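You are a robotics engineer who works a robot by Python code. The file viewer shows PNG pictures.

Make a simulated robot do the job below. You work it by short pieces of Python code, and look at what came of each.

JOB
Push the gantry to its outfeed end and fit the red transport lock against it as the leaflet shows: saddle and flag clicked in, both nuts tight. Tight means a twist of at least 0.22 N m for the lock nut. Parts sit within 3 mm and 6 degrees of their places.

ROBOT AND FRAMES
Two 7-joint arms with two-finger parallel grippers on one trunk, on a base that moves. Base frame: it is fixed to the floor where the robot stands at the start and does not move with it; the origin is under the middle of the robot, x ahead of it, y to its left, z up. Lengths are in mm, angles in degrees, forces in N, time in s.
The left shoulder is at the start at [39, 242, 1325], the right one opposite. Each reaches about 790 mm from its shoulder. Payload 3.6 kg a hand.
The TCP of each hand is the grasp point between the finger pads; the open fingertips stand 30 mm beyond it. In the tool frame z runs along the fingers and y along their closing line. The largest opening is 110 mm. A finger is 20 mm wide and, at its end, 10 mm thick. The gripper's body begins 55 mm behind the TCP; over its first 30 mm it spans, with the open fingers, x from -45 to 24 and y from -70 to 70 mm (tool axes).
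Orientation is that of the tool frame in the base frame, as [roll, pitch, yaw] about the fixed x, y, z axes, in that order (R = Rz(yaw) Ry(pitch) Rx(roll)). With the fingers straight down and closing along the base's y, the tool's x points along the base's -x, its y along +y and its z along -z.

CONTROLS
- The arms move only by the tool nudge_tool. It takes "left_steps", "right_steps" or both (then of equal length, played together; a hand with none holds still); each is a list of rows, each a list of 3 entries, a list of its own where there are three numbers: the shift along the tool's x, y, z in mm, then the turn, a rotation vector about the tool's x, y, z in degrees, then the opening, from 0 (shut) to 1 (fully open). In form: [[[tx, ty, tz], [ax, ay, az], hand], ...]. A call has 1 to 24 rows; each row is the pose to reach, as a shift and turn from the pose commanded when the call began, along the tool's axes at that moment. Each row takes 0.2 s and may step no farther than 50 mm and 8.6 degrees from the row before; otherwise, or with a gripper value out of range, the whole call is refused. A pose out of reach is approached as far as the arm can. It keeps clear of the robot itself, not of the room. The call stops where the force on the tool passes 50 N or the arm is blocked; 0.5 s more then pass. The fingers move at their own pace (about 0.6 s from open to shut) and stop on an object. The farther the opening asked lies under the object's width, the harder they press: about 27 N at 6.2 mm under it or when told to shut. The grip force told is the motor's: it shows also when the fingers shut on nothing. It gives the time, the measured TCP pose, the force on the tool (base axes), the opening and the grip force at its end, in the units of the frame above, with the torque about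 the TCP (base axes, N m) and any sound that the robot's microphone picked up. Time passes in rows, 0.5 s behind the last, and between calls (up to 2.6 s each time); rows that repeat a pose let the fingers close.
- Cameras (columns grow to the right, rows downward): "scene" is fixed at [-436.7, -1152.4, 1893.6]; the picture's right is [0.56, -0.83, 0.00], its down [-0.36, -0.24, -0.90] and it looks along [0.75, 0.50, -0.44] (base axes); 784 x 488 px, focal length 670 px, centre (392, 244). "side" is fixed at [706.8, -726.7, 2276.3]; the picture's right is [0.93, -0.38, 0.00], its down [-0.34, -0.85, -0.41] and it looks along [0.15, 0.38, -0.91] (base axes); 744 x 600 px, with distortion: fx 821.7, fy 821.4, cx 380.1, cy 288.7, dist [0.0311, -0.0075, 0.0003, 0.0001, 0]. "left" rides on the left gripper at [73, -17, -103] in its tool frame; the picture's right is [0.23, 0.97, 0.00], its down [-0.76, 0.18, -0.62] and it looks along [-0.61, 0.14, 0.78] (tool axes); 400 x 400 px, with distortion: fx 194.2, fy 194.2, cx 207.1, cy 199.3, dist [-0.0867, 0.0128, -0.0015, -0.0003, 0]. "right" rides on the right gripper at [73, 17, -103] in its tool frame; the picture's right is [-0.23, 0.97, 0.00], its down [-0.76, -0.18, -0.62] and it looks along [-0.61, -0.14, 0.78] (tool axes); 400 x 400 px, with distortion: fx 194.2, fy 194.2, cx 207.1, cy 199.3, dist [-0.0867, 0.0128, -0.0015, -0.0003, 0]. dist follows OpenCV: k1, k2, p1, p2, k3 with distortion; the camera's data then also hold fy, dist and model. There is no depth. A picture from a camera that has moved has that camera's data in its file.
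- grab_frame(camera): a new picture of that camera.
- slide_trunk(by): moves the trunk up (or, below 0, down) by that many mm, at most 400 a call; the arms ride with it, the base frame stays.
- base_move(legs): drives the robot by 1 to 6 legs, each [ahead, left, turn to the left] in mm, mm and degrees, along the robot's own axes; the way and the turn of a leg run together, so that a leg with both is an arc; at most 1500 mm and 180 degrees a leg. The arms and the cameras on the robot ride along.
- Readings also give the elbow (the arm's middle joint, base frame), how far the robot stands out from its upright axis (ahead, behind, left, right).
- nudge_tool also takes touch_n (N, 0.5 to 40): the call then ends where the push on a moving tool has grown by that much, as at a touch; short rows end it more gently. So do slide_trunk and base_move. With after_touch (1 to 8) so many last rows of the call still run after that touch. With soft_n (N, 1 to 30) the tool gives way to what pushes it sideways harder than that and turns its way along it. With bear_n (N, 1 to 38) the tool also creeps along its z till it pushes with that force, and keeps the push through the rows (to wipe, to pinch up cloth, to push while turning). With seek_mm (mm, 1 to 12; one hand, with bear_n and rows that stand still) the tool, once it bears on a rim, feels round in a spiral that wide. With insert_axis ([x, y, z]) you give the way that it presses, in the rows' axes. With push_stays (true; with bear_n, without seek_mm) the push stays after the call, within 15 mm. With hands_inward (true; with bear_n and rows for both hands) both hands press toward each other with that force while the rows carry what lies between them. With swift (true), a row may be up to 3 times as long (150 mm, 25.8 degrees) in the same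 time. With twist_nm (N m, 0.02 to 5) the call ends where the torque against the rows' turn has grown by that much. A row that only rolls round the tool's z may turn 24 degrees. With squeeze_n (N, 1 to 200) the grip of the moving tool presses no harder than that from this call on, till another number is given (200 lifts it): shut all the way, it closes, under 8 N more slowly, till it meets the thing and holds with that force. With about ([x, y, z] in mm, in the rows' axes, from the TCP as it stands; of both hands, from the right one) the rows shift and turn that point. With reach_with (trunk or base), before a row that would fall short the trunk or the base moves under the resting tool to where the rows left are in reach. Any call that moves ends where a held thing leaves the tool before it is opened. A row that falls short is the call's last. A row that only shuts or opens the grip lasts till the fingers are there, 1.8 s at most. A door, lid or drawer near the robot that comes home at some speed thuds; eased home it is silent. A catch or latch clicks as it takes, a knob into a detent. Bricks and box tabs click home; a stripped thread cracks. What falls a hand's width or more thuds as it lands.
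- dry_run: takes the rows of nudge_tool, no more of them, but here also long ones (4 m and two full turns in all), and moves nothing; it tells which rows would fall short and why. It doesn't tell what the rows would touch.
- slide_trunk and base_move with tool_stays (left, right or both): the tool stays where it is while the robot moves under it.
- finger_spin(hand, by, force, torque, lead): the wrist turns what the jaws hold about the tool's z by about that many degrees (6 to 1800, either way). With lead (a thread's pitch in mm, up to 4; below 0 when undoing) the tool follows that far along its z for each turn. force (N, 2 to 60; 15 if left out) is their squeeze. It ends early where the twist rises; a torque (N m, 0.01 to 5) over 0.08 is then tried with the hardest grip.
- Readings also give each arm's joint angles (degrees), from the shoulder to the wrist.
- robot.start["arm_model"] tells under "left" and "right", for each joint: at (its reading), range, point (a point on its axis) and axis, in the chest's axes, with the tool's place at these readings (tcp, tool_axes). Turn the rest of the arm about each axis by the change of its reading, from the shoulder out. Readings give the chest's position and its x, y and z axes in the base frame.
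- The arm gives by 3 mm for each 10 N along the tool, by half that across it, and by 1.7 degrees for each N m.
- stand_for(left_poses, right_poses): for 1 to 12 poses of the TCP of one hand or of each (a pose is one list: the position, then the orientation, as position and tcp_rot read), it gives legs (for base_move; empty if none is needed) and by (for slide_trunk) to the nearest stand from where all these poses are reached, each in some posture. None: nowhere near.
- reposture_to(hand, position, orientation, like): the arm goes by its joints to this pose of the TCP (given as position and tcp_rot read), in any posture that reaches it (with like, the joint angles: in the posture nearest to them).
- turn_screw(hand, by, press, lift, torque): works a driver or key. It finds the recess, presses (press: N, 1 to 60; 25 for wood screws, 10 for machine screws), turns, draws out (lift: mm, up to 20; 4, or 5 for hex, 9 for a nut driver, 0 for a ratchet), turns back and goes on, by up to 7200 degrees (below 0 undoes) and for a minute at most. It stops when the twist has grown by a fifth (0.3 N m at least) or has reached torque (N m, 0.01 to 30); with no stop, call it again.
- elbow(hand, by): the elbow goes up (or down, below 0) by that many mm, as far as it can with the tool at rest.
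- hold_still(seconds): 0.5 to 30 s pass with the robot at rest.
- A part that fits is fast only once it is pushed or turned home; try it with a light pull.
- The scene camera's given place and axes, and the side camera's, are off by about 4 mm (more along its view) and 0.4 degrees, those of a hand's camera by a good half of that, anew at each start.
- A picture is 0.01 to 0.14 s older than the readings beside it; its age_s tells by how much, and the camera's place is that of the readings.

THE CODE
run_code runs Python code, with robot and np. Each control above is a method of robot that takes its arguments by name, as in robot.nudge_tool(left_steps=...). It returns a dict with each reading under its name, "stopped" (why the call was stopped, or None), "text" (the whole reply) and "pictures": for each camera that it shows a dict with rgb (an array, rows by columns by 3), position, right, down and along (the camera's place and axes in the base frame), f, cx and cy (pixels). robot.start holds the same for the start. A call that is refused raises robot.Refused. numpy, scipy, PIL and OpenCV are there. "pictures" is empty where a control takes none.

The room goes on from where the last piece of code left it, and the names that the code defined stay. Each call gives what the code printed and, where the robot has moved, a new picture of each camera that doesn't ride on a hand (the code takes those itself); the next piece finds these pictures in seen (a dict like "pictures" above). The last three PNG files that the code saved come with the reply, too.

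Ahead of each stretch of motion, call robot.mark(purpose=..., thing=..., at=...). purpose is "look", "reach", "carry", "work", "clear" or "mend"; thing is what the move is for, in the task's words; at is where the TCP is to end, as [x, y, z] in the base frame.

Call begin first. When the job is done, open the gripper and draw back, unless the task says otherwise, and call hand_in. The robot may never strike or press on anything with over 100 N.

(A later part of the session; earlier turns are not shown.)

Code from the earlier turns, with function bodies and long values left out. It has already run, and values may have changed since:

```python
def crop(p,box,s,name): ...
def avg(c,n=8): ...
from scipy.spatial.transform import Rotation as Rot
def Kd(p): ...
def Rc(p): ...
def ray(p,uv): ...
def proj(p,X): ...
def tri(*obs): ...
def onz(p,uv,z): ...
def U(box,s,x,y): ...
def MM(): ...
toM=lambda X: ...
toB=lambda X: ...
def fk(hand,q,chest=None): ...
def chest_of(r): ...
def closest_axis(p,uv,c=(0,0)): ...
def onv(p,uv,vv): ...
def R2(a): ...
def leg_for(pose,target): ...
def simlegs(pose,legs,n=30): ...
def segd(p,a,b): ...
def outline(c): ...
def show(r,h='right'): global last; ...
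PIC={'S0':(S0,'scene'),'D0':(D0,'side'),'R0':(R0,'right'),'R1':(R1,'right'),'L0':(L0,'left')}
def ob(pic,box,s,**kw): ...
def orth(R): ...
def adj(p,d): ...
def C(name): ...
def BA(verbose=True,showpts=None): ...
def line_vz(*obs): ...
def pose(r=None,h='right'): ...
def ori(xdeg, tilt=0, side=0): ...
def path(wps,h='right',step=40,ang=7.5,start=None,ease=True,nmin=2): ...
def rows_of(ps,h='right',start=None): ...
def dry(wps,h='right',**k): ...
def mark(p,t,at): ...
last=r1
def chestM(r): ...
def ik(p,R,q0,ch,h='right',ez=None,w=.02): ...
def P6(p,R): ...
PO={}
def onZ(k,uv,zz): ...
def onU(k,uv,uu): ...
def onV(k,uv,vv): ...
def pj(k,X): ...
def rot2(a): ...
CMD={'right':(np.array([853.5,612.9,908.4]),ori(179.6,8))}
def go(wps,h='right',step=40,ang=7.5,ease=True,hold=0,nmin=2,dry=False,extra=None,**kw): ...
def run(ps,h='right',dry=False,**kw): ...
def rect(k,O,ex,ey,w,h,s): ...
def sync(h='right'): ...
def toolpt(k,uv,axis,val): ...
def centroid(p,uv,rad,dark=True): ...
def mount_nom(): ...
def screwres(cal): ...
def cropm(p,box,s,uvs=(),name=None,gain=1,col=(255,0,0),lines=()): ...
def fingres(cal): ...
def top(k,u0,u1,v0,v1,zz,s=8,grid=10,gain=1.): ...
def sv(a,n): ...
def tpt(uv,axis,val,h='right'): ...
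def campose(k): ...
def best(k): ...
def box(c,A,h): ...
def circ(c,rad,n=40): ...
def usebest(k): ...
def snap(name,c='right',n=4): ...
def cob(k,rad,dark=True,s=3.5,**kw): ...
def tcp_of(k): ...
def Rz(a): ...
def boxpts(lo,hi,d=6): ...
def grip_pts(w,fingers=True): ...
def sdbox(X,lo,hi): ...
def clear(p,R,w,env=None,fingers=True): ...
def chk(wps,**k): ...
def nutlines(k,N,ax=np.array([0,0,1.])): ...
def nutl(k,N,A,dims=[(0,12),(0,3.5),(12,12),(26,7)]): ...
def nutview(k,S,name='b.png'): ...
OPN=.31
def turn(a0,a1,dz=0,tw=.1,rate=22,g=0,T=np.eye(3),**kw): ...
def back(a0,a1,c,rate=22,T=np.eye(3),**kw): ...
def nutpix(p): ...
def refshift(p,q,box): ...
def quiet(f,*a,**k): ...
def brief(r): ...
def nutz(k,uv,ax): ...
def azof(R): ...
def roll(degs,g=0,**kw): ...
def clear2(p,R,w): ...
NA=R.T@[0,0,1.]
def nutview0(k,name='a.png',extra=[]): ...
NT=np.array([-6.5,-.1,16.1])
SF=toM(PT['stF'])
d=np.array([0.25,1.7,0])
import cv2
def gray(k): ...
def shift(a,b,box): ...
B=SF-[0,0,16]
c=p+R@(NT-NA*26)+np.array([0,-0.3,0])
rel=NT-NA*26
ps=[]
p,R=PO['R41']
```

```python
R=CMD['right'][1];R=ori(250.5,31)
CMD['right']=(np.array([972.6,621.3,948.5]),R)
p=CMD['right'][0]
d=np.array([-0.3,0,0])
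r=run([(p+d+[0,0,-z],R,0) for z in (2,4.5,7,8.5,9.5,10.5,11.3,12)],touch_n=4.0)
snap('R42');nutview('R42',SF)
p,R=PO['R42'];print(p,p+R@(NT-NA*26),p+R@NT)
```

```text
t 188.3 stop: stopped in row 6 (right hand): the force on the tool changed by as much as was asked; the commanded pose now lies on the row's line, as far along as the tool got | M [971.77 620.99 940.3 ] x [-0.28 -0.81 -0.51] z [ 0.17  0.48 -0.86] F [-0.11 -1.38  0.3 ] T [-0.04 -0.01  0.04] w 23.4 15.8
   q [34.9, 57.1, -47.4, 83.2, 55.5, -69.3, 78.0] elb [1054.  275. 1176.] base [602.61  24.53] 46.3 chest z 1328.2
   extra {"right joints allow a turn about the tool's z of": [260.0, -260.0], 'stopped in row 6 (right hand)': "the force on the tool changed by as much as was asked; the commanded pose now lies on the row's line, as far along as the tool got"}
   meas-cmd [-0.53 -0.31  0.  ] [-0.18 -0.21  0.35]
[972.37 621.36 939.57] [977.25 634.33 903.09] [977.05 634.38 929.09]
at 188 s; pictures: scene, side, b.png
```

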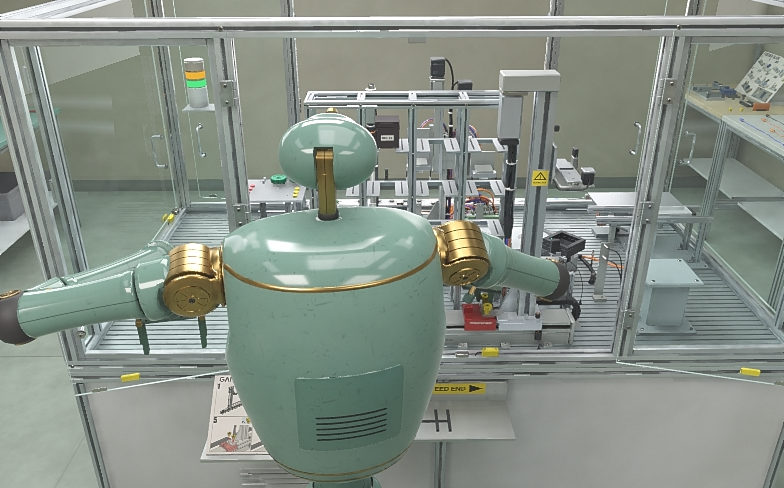

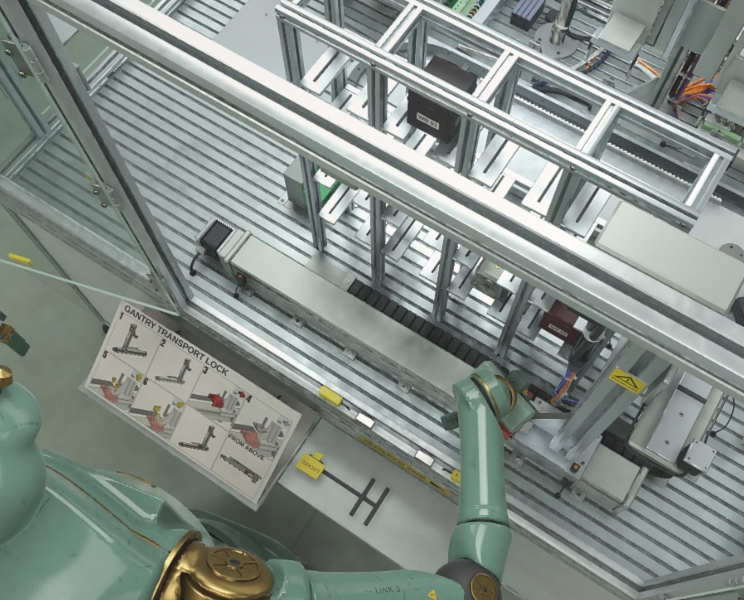

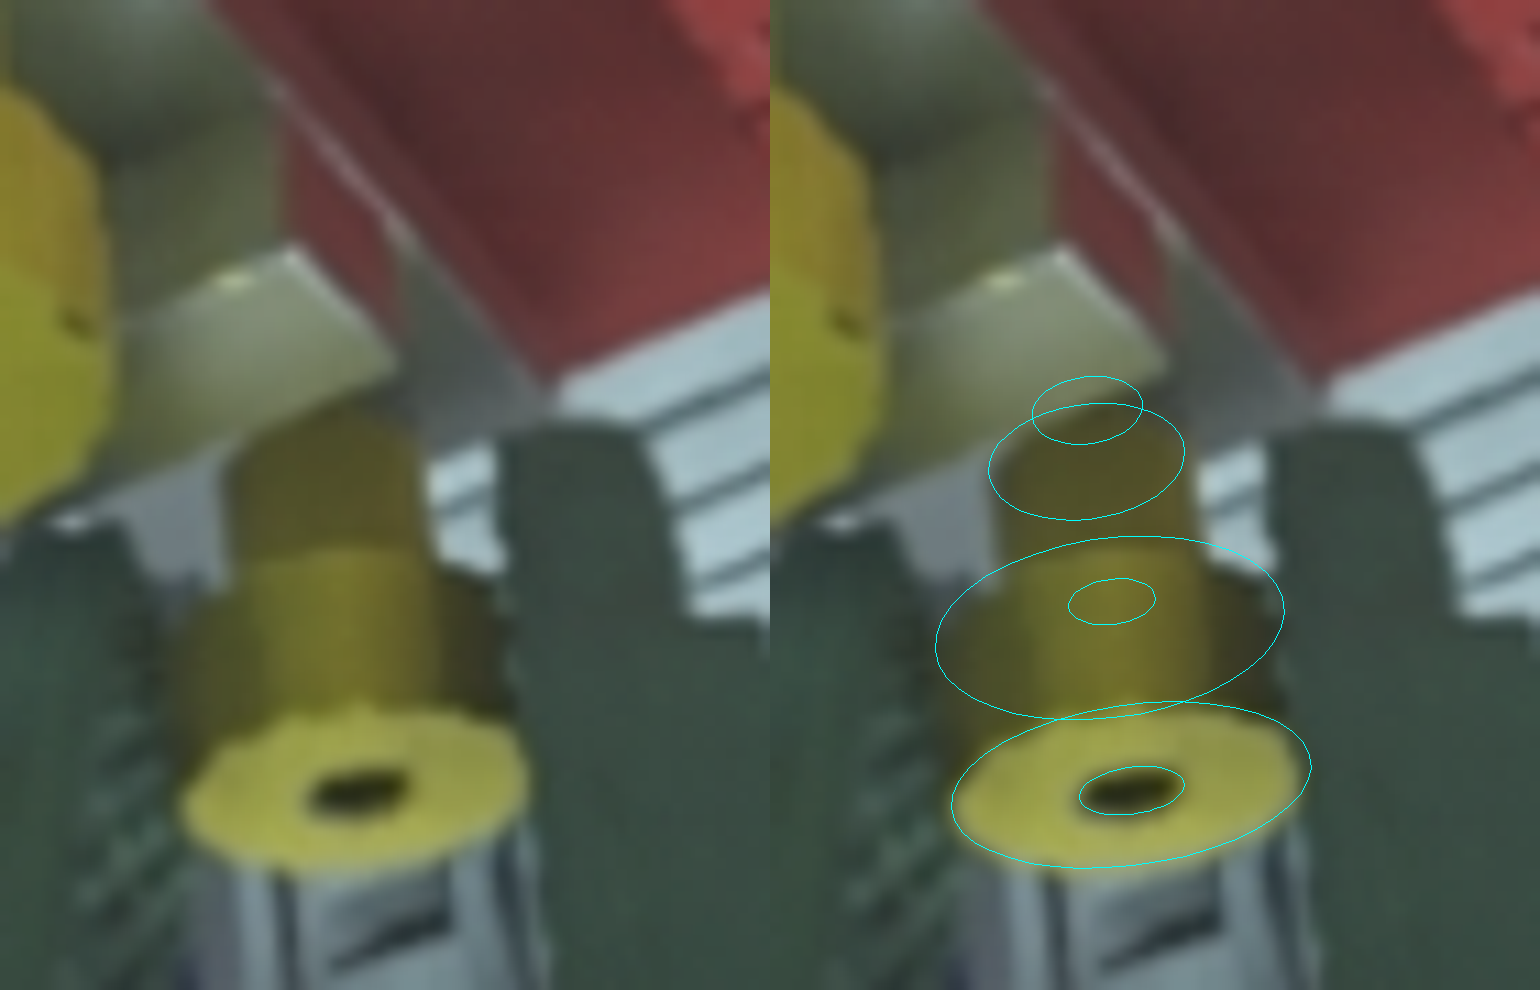

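```python
def Ry(d): return Rot.from_euler('y',d,degrees=True).as_matrix()
HC=np.array([977.0,634.6,921.0])
for tl in (0,2,3,4):
    T=Ry(-tl);c=HC+T@[0,0,24.3];out=[]
    for az in range(135,286,15):
        R=T@ori(az);g=grip_pts(34);g=g if isinstance(g,np.ndarray) else np.vstack(list(g.values())) if isinstance(g,dict) else np.vstack(g)
        P=c+g@R.T
        dc=np.hypot(P[:,0]-1032,P[:,1]-646);i=dc.argmin()
        out.append((az,round(dc[i],1),round(P[i,2])))
    print(tl,out)
```

```text
0 [(135, np.float64(6.9), 1047), (150, np.float64(14.2), 1175), (165, np.float64(8.9), 1045), (180, np.float64(10.0), 1045), (195, np.float64(11.4), 1045), (210, np.float64(8.3), 1045), (225, np.float64(13.0), 1045), (240, np.float64(13.4), 1047), (255, np.float64(2.4), 1047), (270, np.float64(2.9), 1047), (285, np.float64(3.4), 1047)]
2 [(135, np.float64(9.2), 1002), (150, np.float64(19.8), 1087), (165, np.float64(11.2), 1002), (180, np.float64(12.8), 1002), (195, np.float64(13.9), 1002), (210, np.float64(10.8), 1002), (225, np.float64(15.3), 1002), (240, np.float64(14.9), 1002), (255, np.float64(2.1), 1002), (270, np.float64(0.6), 1008), (285, np.float64(2.2), 1002)]
3 [(135, np.float64(10.1), 1003), (150, np.float64(21.5), 1003), (165, np.float64(12.5), 1003), (180, np.float64(14.2), 1003), (195, np.float64(15.2), 1003), (210, np.float64(12.1), 1003), (225, np.float64(16.6), 1003), (240, np.float64(15.5), 1003), (255, np.float64(3.1), 1003), (270, np.float64(1.4), 1003), (285, np.float64(2.7), 1003)]
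4 [(135, np.float64(10.9), 1004), (150, np.float64(22.3), 1003), (165, np.float64(13.7), 1003), (180, np.float64(15.7), 1003), (195, np.float64(16.6), 1003), (210, np.float64(13.4), 1003), (225, np.float64(17.8), 1003), (240, np.float64(16.2), 1004), (255, np.float64(3.2), 1028), (270, np.float64(2.7), 1004), (285, np.float64(3.8), 1004)]
at 188 s; pictures: none, as the robot has not moved
```

```python
print(list(PIC.keys()))
snap('S50','scene');snap('D50','side')
cab=np.array([[1032,646,z] for z in range(900,1300,50)],float)
def rings(k): return [pj(k,circ(c,10)) for c in cab]
print(pj('S50',cab).round(),pj('D50',cab).round())
sv(np.hstack([cropm(PIC['S50'][0],(460,110,560,340),6),cropm(PIC['S50'][0],(460,110,560,340),6,lines=rings('S50'),col=(255,0,255))]),'a.png')
sv(np.hstack([cropm(PIC['D50'][0],(490,290,640,480),6),cropm(PIC['D50'][0],(490,290,640,480),6,lines=rings('D50'),col=(255,0,255))]),'b.png')
sv(cropm(PIC['R42'][0],(0,0,400,400),3),'c.png')
```

```text
['S0', 'D0', 'R0', 'R1', 'L0', 'R2', 'R3', 'R4', 'R5', 'R6', 'R7', 'D1', 'R8', 'D2', 'S2', 'R9', 'D3', 'R10', 'R11', 'R12', 'R13', 'S3', 'R14', 'R15', 'R16', 'S4', 'D4', 'R17', 'R18', 'D5', 'R19', 'R20', 'S5', 'R21', 'R22', 'R23', 'R24', 'S6', 'R24b', 'R25', 'R26', 'R27', 'R28', 'R29', 'R30', 'R31', 'R32', 'R33', 'R34', 'R35', 'R36', 'R37', 'R38', 'R39', 'R40', 'R41', 'R42']
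[[503. 301.]
 [504. 286.]
 [505. 270.]
 [507. 254.]
 [508. 238.]
 [510. 222.]
 [511. 205.]
 [512. 187.]] [[549. 405.]
 [554. 397.]
 [560. 388.]
 [567. 379.]
 [574. 369.]
 [581. 358.]
 [589. 346.]
 [598. 333.]]
at 188 s; pictures: a.png, b.png, c.png
```

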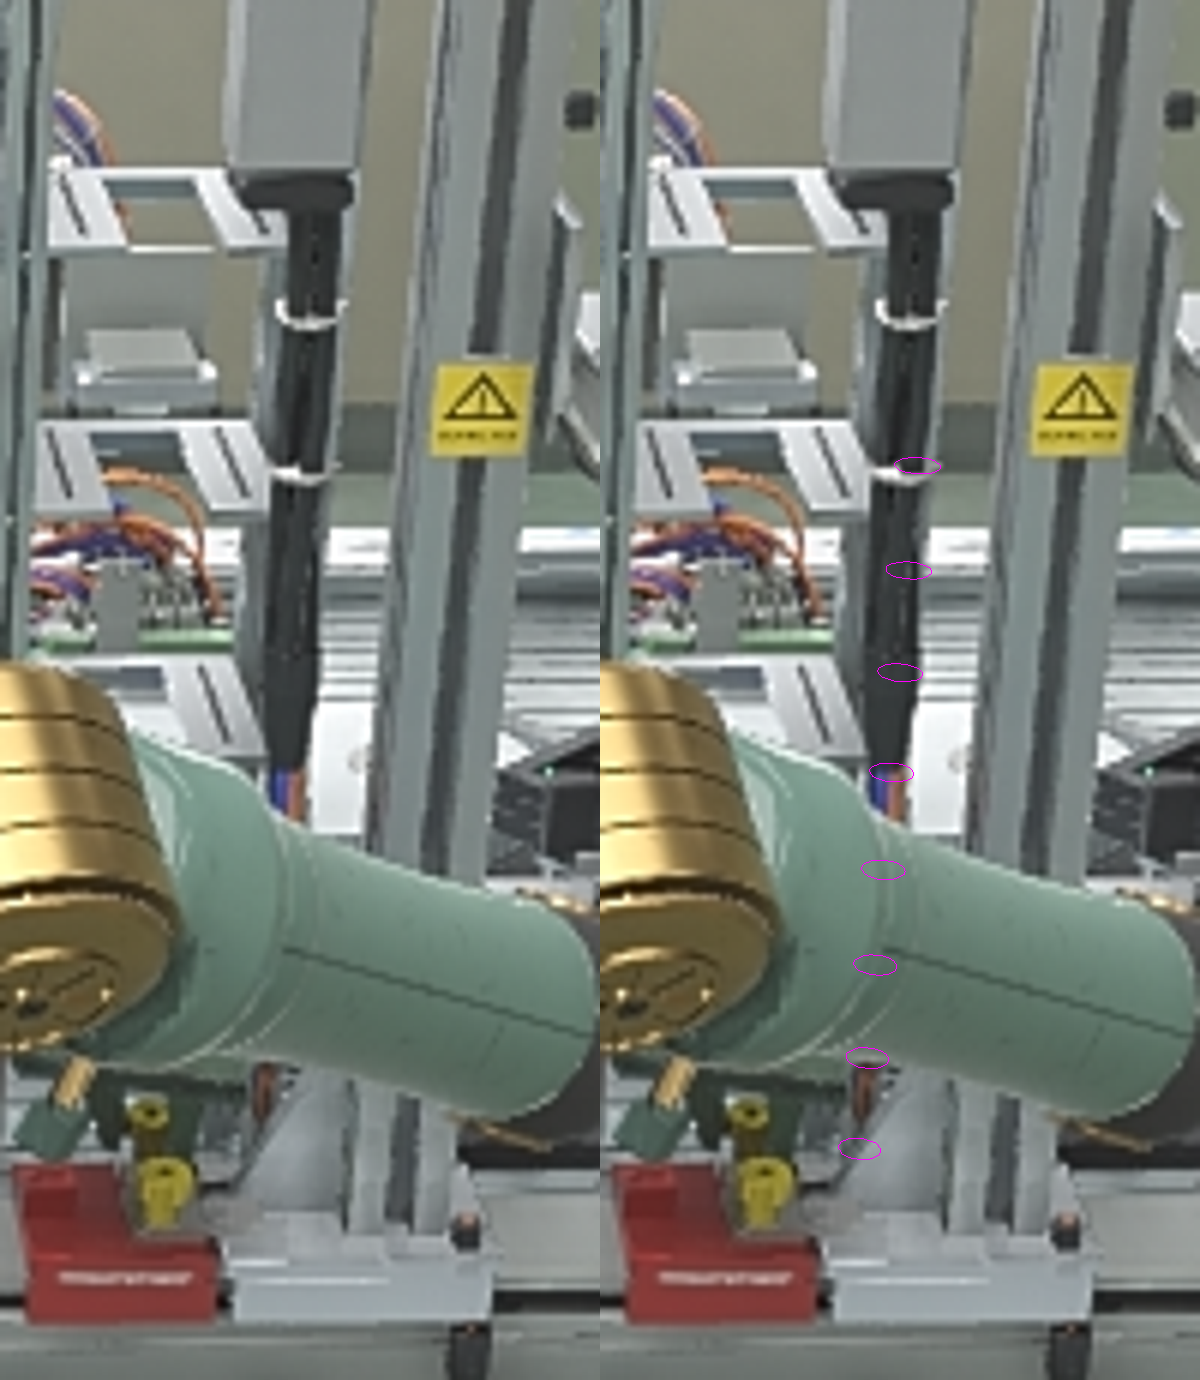

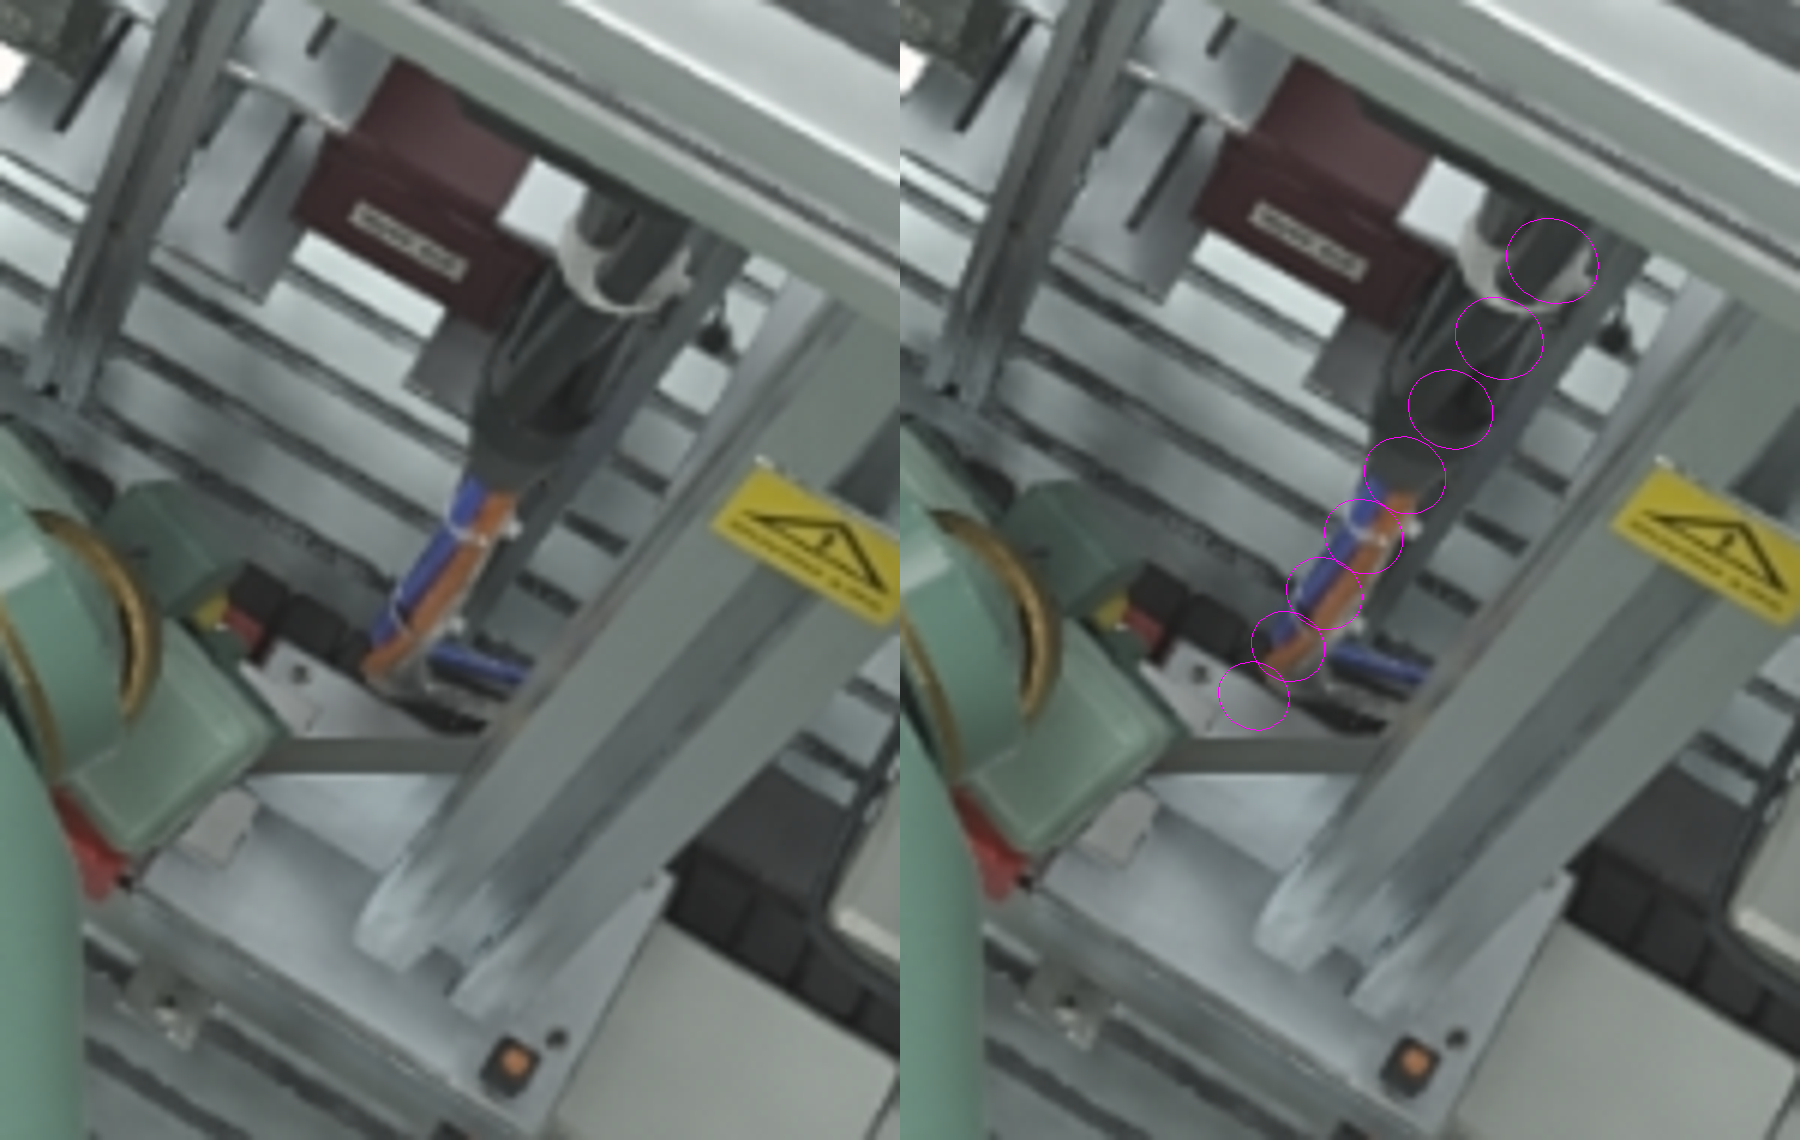

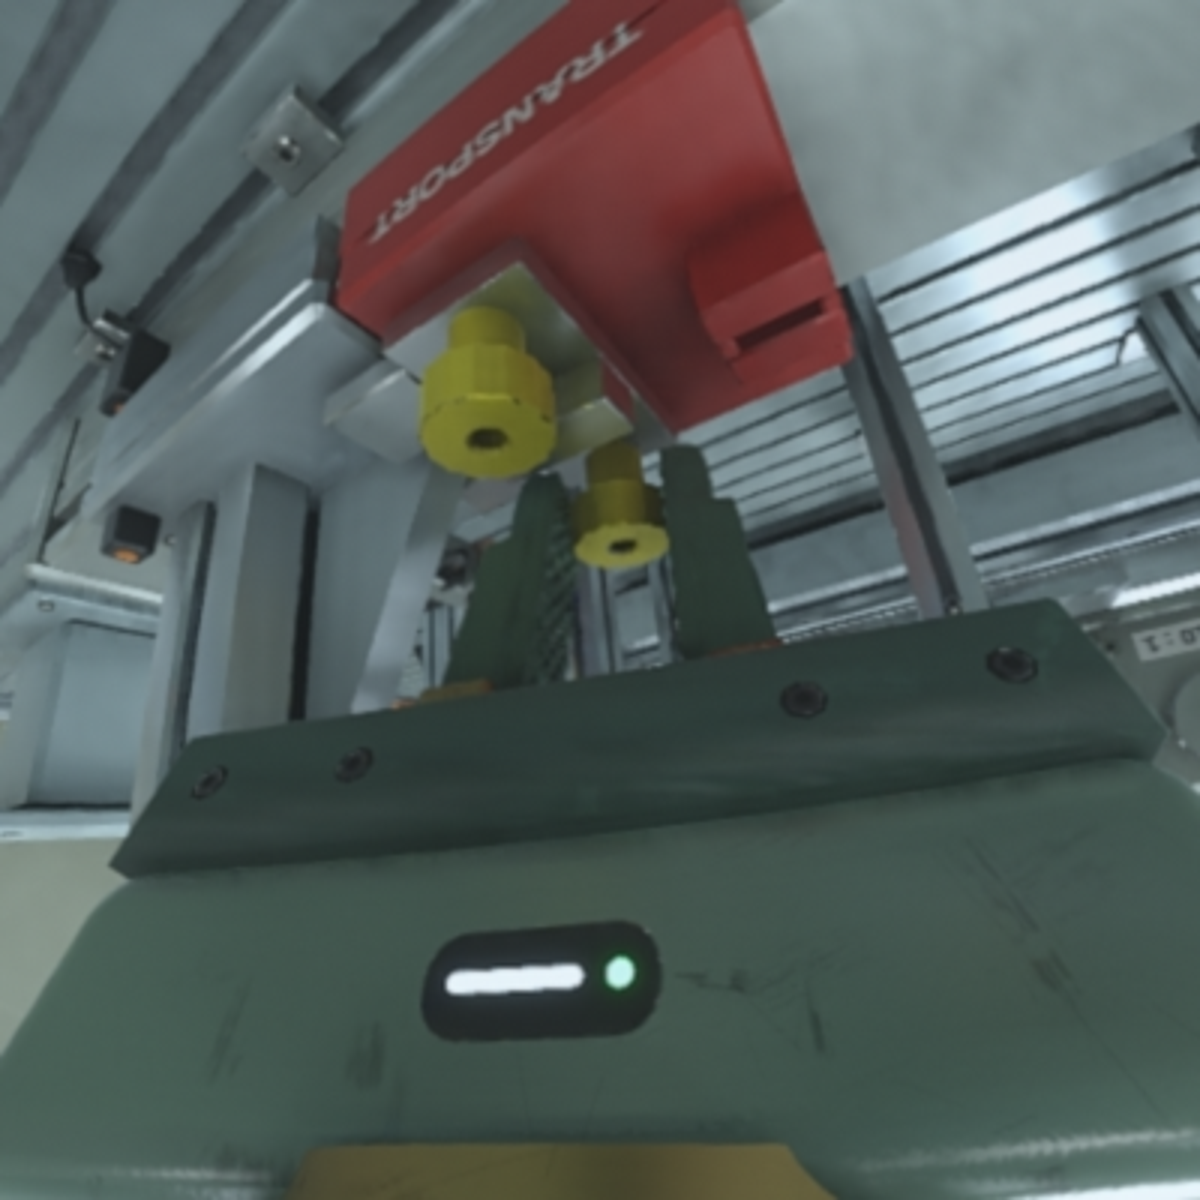

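```python
T3=Rot.from_rotvec(np.radians(3.2)*np.array([0.2,-0.98,0])).as_matrix();print(T3@[0,0,1])
cF=HC+T3@[0,0,24.6];print(cF)
p,R=CMD['right'];print(p)
R1=T3@ori(240)
# swing about the head of the nut
def swing(p,R,c1,R1,n):
    a=R.T@(HC-p);b=R1.T@(HC-c1);rv=Rot.from_matrix(R1@R.T).as_rotvec();o=[]
    for t in (np.arange(1,n+1)/n):
        s=t*t*(3-2*t)*.35+.65*t;Q=Rot.from_rotvec(rv*s).as_matrix()@R;sp=min(1,s*1.15)
        o.append((HC-Q@(a+(b-a)*sp),Q,OPN))
    return o
ps=[(p,R,.28)]+swing(p,R,cF,R1,6)
RIB=((961.5,604.9,898),(996,618.3,909.3))
def rep(ps):
    for P,Q,g in ps:
        X=P+grip_pts(max(g*110,23.5))@Q.T
        nn=np.maximum(np.hypot(X[:,0]-977,X[:,1]-586.8)-12.4,X[:,2]-924).min()
        cb=np.where(X[:,2]<1100,np.hypot(X[:,0]-1032,X[:,1]-646)-7,np.hypot(X[:,0]-1029,X[:,1]-646)-14).min()
        print(P,round(azof(Q),1),'rib',round(sdbox(X,*RIB).min(),1),'near nut',round(nn,1),'cable',round(cb,1),'vmax',round(X[:,1].max()))
rep(ps)
st=[(cF,T3@ori(a),0) for a in (240,217.5,195,172.5,150)]
rep(st)
d=run(ps+st,dry=True)
q=last['right_joint angles']
for P,Q,g in ps[-1:]+st:
    o=ik(P,Q,q,chestM(last));print(o)
```

```text
[-0.05 -0.01  1.  ]
[975.65 634.33 945.56]
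[972.3 621.3 940.3]
[972.3 621.3 940.3] 250.5 rib 2.1 near nut 11.0 cable 22.7 vmax 652
[972.52 622.9  941.47] 249.0 rib 1.1 near nut 11.7 cable 21.6 vmax 654
[972.93 625.09 942.8 ] 247.2 rib 2.0 near nut 13.2 cable 21.9 vmax 654
[973.54 627.64 944.  ] 245.2 rib 3.3 near nut 15.3 cable 22.3 vmax 660
[974.3  630.29 944.91] 243.3 rib 4.6 near nut 16.5 cable 20.1 vmax 669
[975.1  632.71 945.45] 241.5 rib 5.8 near nut 17.6 cable 13.9 vmax 677
[975.65 634.33 945.56] 240.0 rib 6.7 near nut 18.3 cable 7.8 vmax 684
[975.65 634.33 945.56] 240.0 rib 6.6 near nut 18.4 cable 7.8 vmax 684
[975.65 634.33 945.56] 217.5 rib 6.2 near nut 12.3 cable 5.8 vmax 694
[975.65 634.33 945.56] 195.0 rib 5.8 near nut 12.1 cable 7.7 vmax 696
[975.65 634.33 945.56] 172.5 rib 5.4 near nut 13.0 cable 5.5 vmax 694
[975.65 634.33 945.56] 150.0 rib 5.3 near nut 11.6 cable 7.6 vmax 710
12 rows: every row is in reach
(array([  52.01,   40.24,  -38.49,   47.06,   81.79, -101.18,   68.07]), np.float64(0.0015164382185865243), array([[ 764.97,   94.7 , 1327.43],
       [ 831.54,  108.54, 1327.45],
       [ 879.8 ,  173.74, 1280.63],
       [ 973.85,  346.38, 1181.1 ],
       [ 987.09,  438.41, 1154.77],
       [ 965.31,  632.13, 1135.22],
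       [ 968.28,  632.77, 1080.33]]))
(array([  52.01,   40.24,  -38.49,   47.06,   81.79, -101.18,   68.07]), np.float64(0.0015121813298520513), array([[ 764.97,   94.7 , 1327.43],
       [ 831.54,  108.54, 1327.45],
       [ 879.8 ,  173.74, 1280.63],
       [ 973.85,  346.38, 1181.1 ],
       [ 987.09,  438.41, 1154.77],
       [ 965.31,  632.13, 1135.22],
       [ 968.28,  632.77, 1080.33]]))
(array([  50.71,   38.86,  -33.58,   47.06,   78.73, -103.04,   90.21]), np.float64(0.002648491410153153), array([[ 764.97,   94.7 , 1327.43],
       [ 831.54,  108.54, 1327.45],
       [ 878.11,  173.37, 1278.45],
       [ 969.47,  345.44, 1175.48],
       [ 983.26,  437.59, 1149.86],
       [ 965.29,  632.12, 1135.22],
       [ 968.27,  632.77, 1080.33]]))
(array([  49.74,   37.61,  -29.46,   47.06,   76.05, -104.57,  112.3 ]), np.float64(0.0006750386991361265), array([[ 764.97,   94.7 , 1327.43],
       [ 831.54,  108.54, 1327.45],
       [ 876.52,  173.13, 1276.68],
       [ 965.37,  344.81, 1170.91],
       [ 979.67,  437.04, 1145.86],
       [ 965.27,  632.13, 1135.22],
       [ 968.25,  632.78, 1080.33]]))
(array([  48.23,   35.05,  -21.72,   47.05,   70.72, -107.29,  133.75]), np.float64(0.004498596037316871), array([[ 764.97,   94.7 , 1327.43],
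       [ 831.54,  108.54, 1327.45],
       [ 873.13,  172.84, 1273.52],
       [ 956.61,  344.06, 1162.74],
       [ 972.02,  436.38, 1138.72],
       [ 965.26,  632.14, 1135.21],
       [ 968.24,  632.79, 1080.33]]))
(array([  46.53,   29.33,   -6.61,   47.04,   58.92, -111.71,  152.94]), np.float64(0.001360335612095287), array([[ 764.97,   94.7 , 1327.43],
       [ 831.54,  108.54, 1327.45],
       [ 865.03,  173.01, 1268.33],
       [ 935.69,  344.49, 1149.35],
       [ 953.74,  436.76, 1127.01],
       [ 965.25,  632.16, 1135.22],
       [ 968.23,  632.81, 1080.33]]))
at 188 s; pictures: scene, side
```

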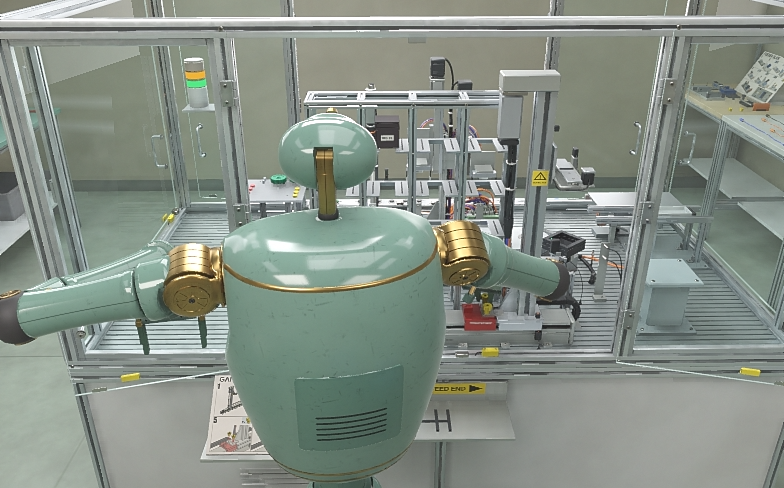

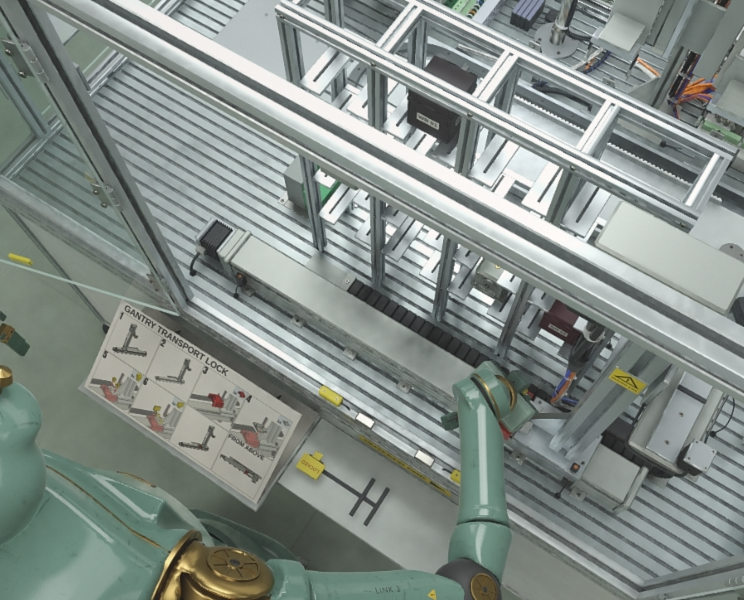

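```python
A0,A1=243,153
p,R=CMD['right']
ps=[(p+[0,0,.6],R,.28)]+swing(p+[0,0,.8],R,cF,T3@ori(A0),6)
mark('reach','second nut, upright grip for screwing',cF)
r=run(ps,touch_n=6)
snap('R43');k='R43'
q=PIC[k][0]
sv(np.hstack([cropm(q,(160,110,260,200),8,gain=1.3),cropm(q,(160,110,260,200),8,gain=1.3,lines=nutl(k,np.array([977,634.7,928.2]),np.array([0,0,1.])),col=(0,255,255))]),'b.png')
print(PO[k][0],CMD['right'][0])
```

```text
t 190.5 stop: None | M [975.49 634.37 943.7 ] x [-0.45 -0.89 -0.04] z [ 0.05  0.01 -1.  ] F [ 1.32 -0.55 -1.1 ] T [0.01 0.02 0.01] w 33.8 0.1
   q [54.1, 42.3, -46.3, 47.9, 86.4, -98.2, 65.6] elb [ 981.  348. 1189.] base [602.61  24.53] 46.3 chest z 1328.2
   extra {"right joints allow a turn about the tool's z of": [100.0, -230.0]}
   meas-cmd [-0.16  0.04 -1.86] [0.14 0.05 0.46]
[976.16 634.77 944.09] [975.65 634.33 945.56]
at 191 s; pictures: scene, side, b.png
```

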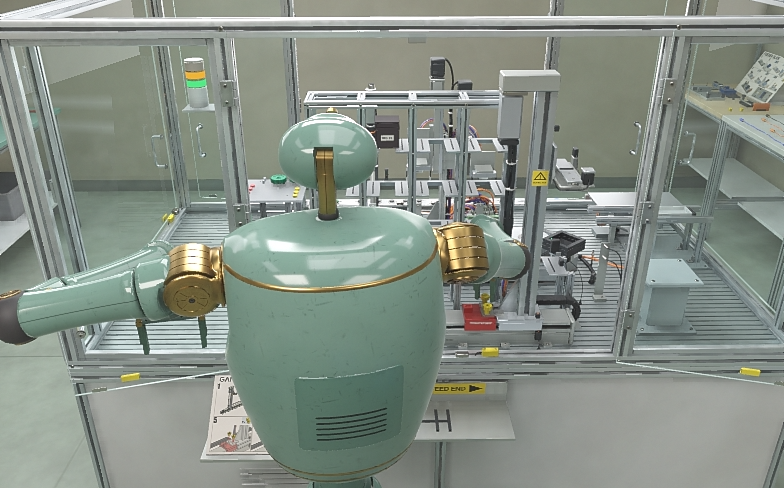

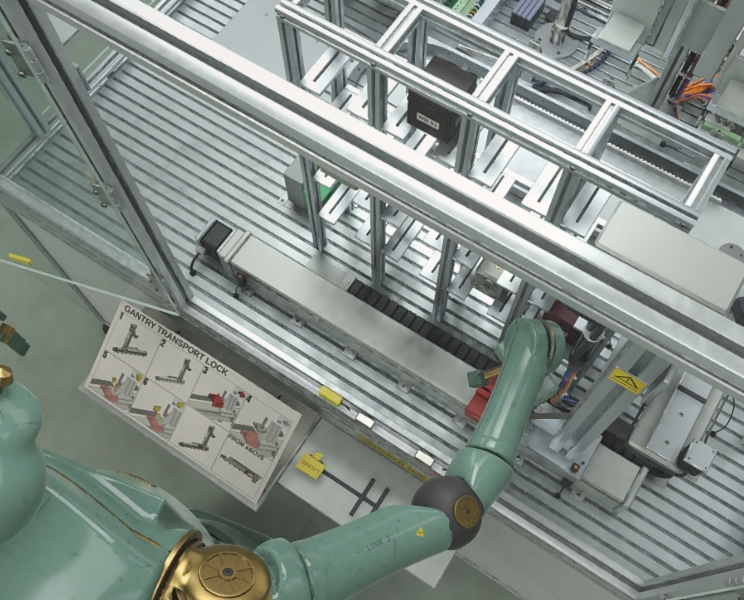

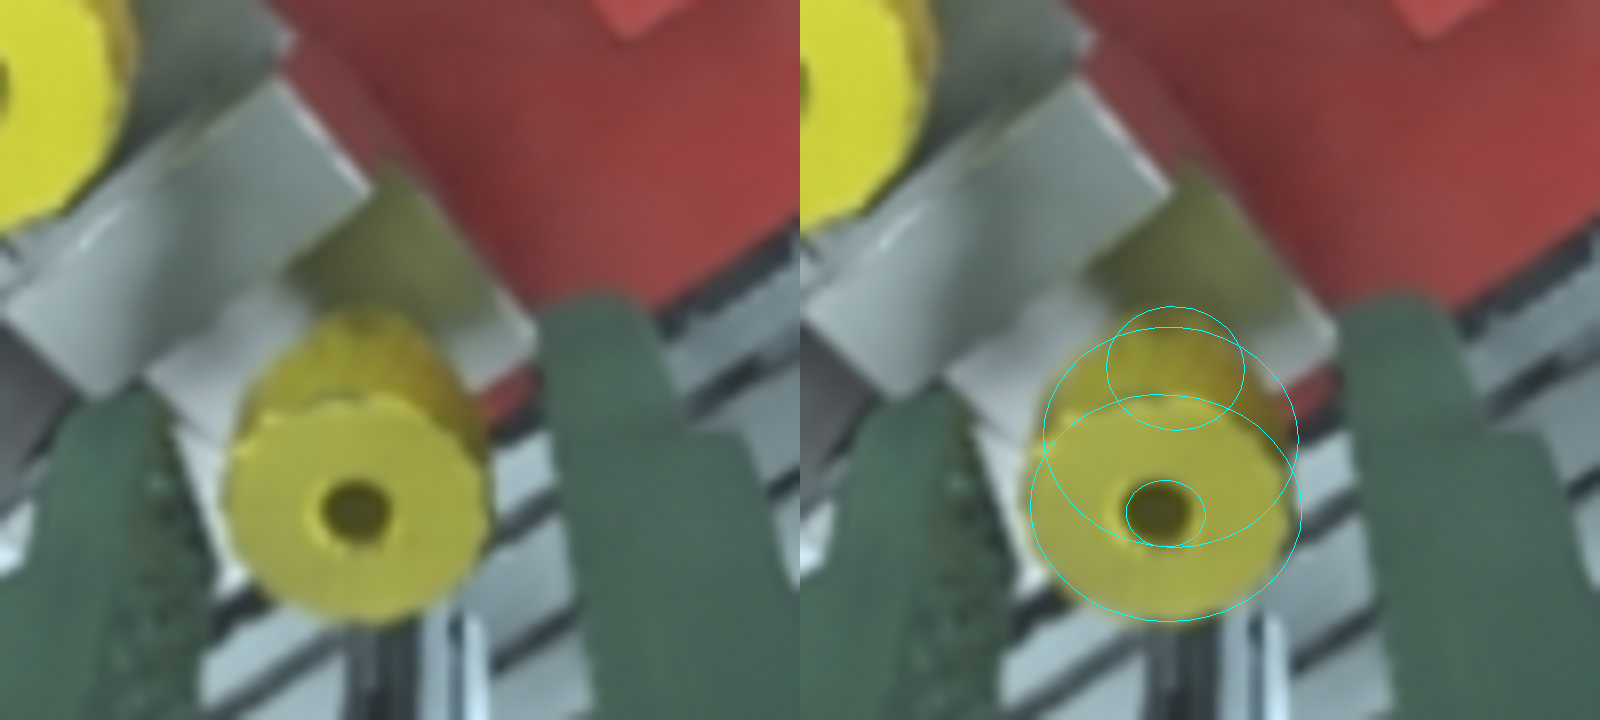

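```python
CMD['right']=(np.array([975.9,634.5,944.1]),CMD['right'][1])
cF=np.array([976.25,634.15,945.4])
mark('work','second nut, screwing it down',cF)
r=quiet(run,[(cF,T3@ori(A0),.26),(cF,T3@ori(A0),0)],squeeze_n=12);brief(r)
tot=0
r=quiet(turn,A0,A1,-.6,.1,22.5,T=T3);brief(r)
if not r['stopped']:
    tot+=90
    r=quiet(back,A1,A0,cF,22.5,T=T3);brief(r)
    r=quiet(turn,A0,A1,-.4,.1,22.5,T=T3);brief(r);tot+=90
show(r)
snap('R44');k='R44';q=PIC[k][0]
sv(np.hstack([cropm(q,(160,110,260,200),8,gain=1.3),cropm(q,(160,110,260,200),8,gain=1.3,lines=nutl(k,np.array([977.3,634.5,927.7]),np.array([0,0,1.])),col=(0,255,255))]),'b.png')
```

```text
t 191.5 P [975.87 633.86 946.6 ] az 243.4 F [0.4  1.79 0.9 ] Tz 0.05 w 24.5 10.4 None  []
t 192.7 P [975.07 634.29 945.  ] az 153.1 F [0.2  0.11 0.4 ] Tz 0.0 w 24.4 10.2 None  []
t 195.2 P [976.13 634.41 944.9 ] az 243.1 F [ 0.2  -1.11  0.1 ] Tz 0.03 w 24.5 11.5 None  []
t 196.5 P [974.76 634.02 944.5 ] az 152.9 F [-0.45 -4.32  0.9 ] Tz 0.02 w 24.3 10.2 None  []
t 196.5 stop: None | M [974.76 634.02 944.5 ] x [-0.89  0.46 -0.05] z [ 0.06  0.   -1.  ] F [-0.45 -4.32  0.9 ] T [-0.21  0.03  0.02] w 24.3 10.2
   q [54.1, 41.6, -44.4, 46.9, 85.7, -99.8, 155.8] elb [ 982.  350. 1187.] base [602.61  24.53] 46.3 chest z 1325.8
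   extra {"right joints allow a turn about the tool's z of": [10.0, -320.0]}
at 196 s; pictures: scene, side, b.png
```

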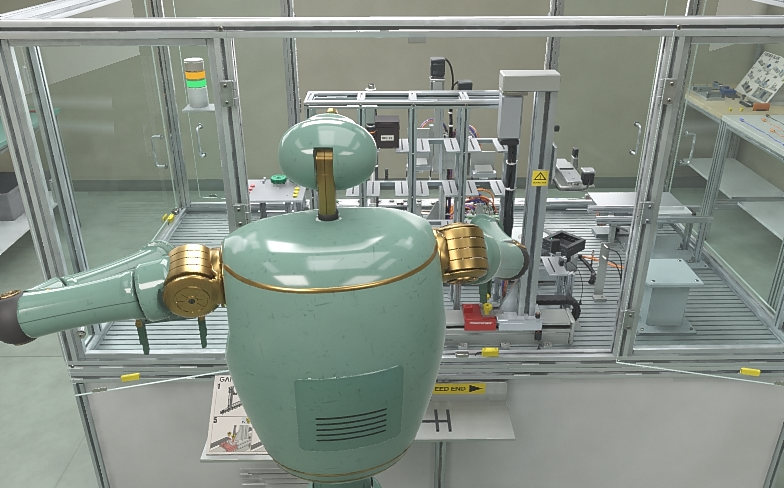

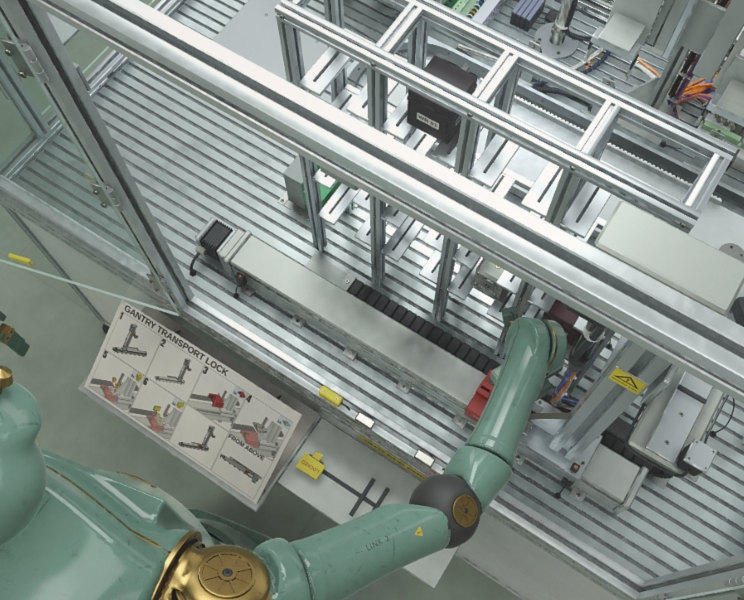

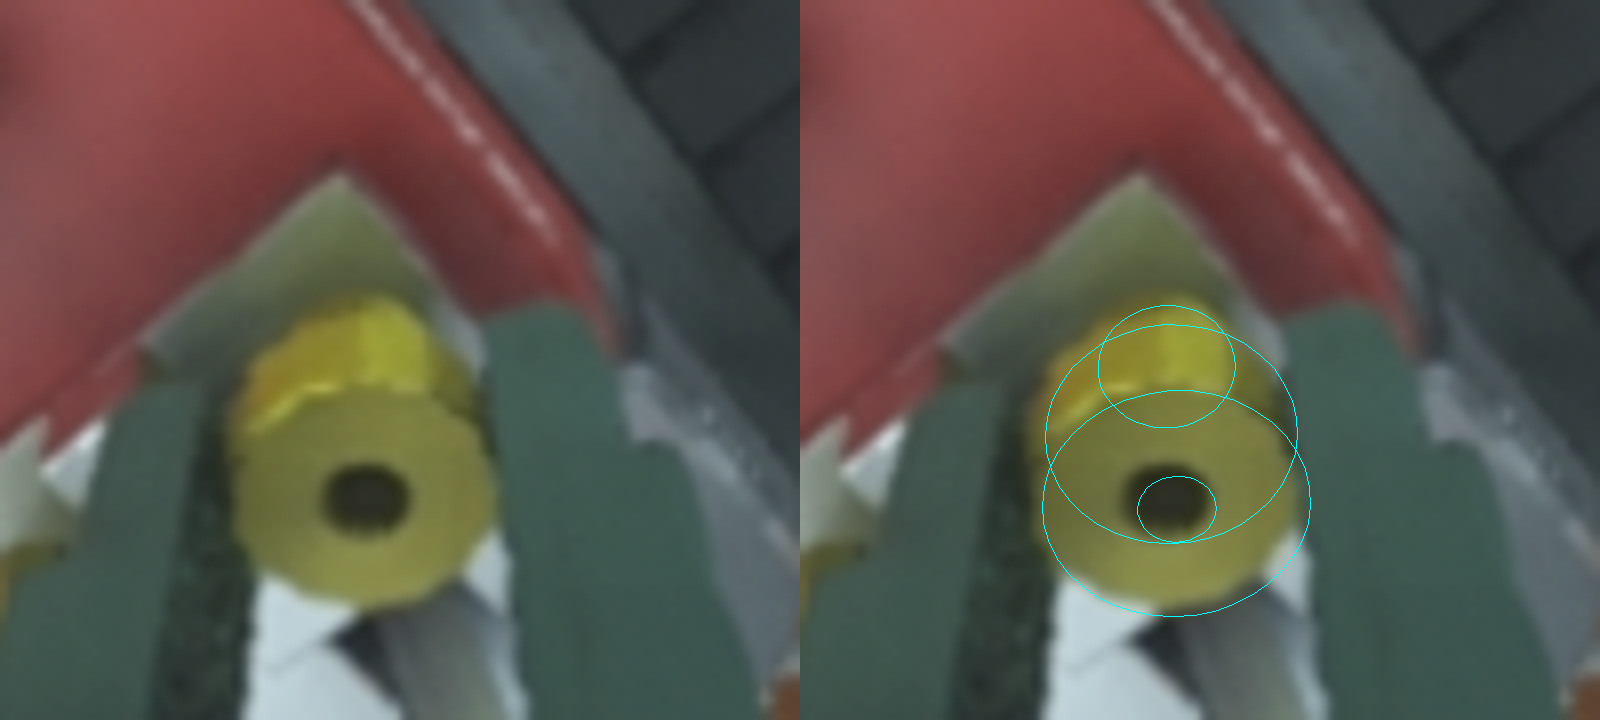

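```python
cF=cF+np.array([-0.3,-0.7,0])
def strokes(n):
    global tot,cF,r
    for i in range(n):
        r=quiet(back,azof(T3.T@CMD['right'][1]),A0,cF,22.6,T=T3);brief(r);F0=toM(r['right_contact_force'])
        if r['stopped']: return False
        r=quiet(turn,A0,A1,-.25,.1,22.5,T=T3);brief(r);F1=toM(r['right_contact_force'])
        tot+=A0-azof(T3.T@pose(r)[1])
        if r['stopped']: return False
        e=(F0+F1)[:2]/2;cF[:2]+=np.clip(e/3.5*.5,-.4,.4)
    return True
strokes(6);print(tot,cF)
snap('R45');k='R45';q=PIC[k][0]
sv(np.hstack([cropm(PIC['R44'][0],(160,110,260,200),8,gain=1.3),cropm(q,(160,110,260,200),8,gain=1.3)]),'b.png')
```

```text
t 199.6 P [976.29 635.52 944.6 ] az 243.4 F [1.95 1.57 1.2 ] Tz 0.0 w 24.6 10.6 None  []
t 200.8 P [975.29 634.26 946.1 ] az 153.1 F [-1.6  -0.72  0.5 ] Tz 0.03 w 24.1 9.9 None  []
t 203.3 P [975.69 634.83 945.2 ] az 243.2 F [-2.33 -1.42  1.  ] Tz 0.02 w 24.6 10.3 None  []
t 204.5 P [976.06 634.83 945.4 ] az 153.1 F [-3.12 -0.63  0.5 ] Tz 0.04 w 24.2 10.4 None  []
t 206.8 P [975.78 634.78 944.9 ] az 243.4 F [0.53 1.46 0.7 ] Tz -0.03 w 24.8 10.5 None  []
t 208.1 P [975.47 634.87 944.7 ] az 153.0 F [ 1.64  2.88 -0.2 ] Tz 0.06 w 24.4 10.4 None  []
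t 210.5 P [975.48 635.23 945.5 ] az 243.1 F [-0.49 -0.88  0.7 ] Tz -0.03 w 24.5 11.4 None  []
t 212.1 P [974.42 635.11 946.2 ] az 153.1 F [ 1.13 -0.3   0.6 ] Tz -0.05 w 24.0 10.9 None  []
t 214.5 P [974.82 635.32 945.8 ] az 243.1 F [ 0.08 -1.64 -0.1 ] Tz -0.03 w 24.2 9.6 None  []
t 215.8 P [976.49 634.4  945.9 ] az 152.9 F [ 1.92 -2.32  1.8 ] Tz 0.04 w 24.1 10.6 None  []
t 218.8 P [976.19 634.85 946.4 ] az 243.2 F [-2.83 -0.22  0.6 ] Tz 0.01 w 24.1 11.0 None  []
t 220.0 P [976.27 634.43 946.  ] az 153.0 F [-0.    1.22  0.8 ] Tz 0.01 w 24.1 10.9 None  []
719.5119989652651 [975.73 633.38 945.4 ]
at 220 s; pictures: scene, side, b.png
```

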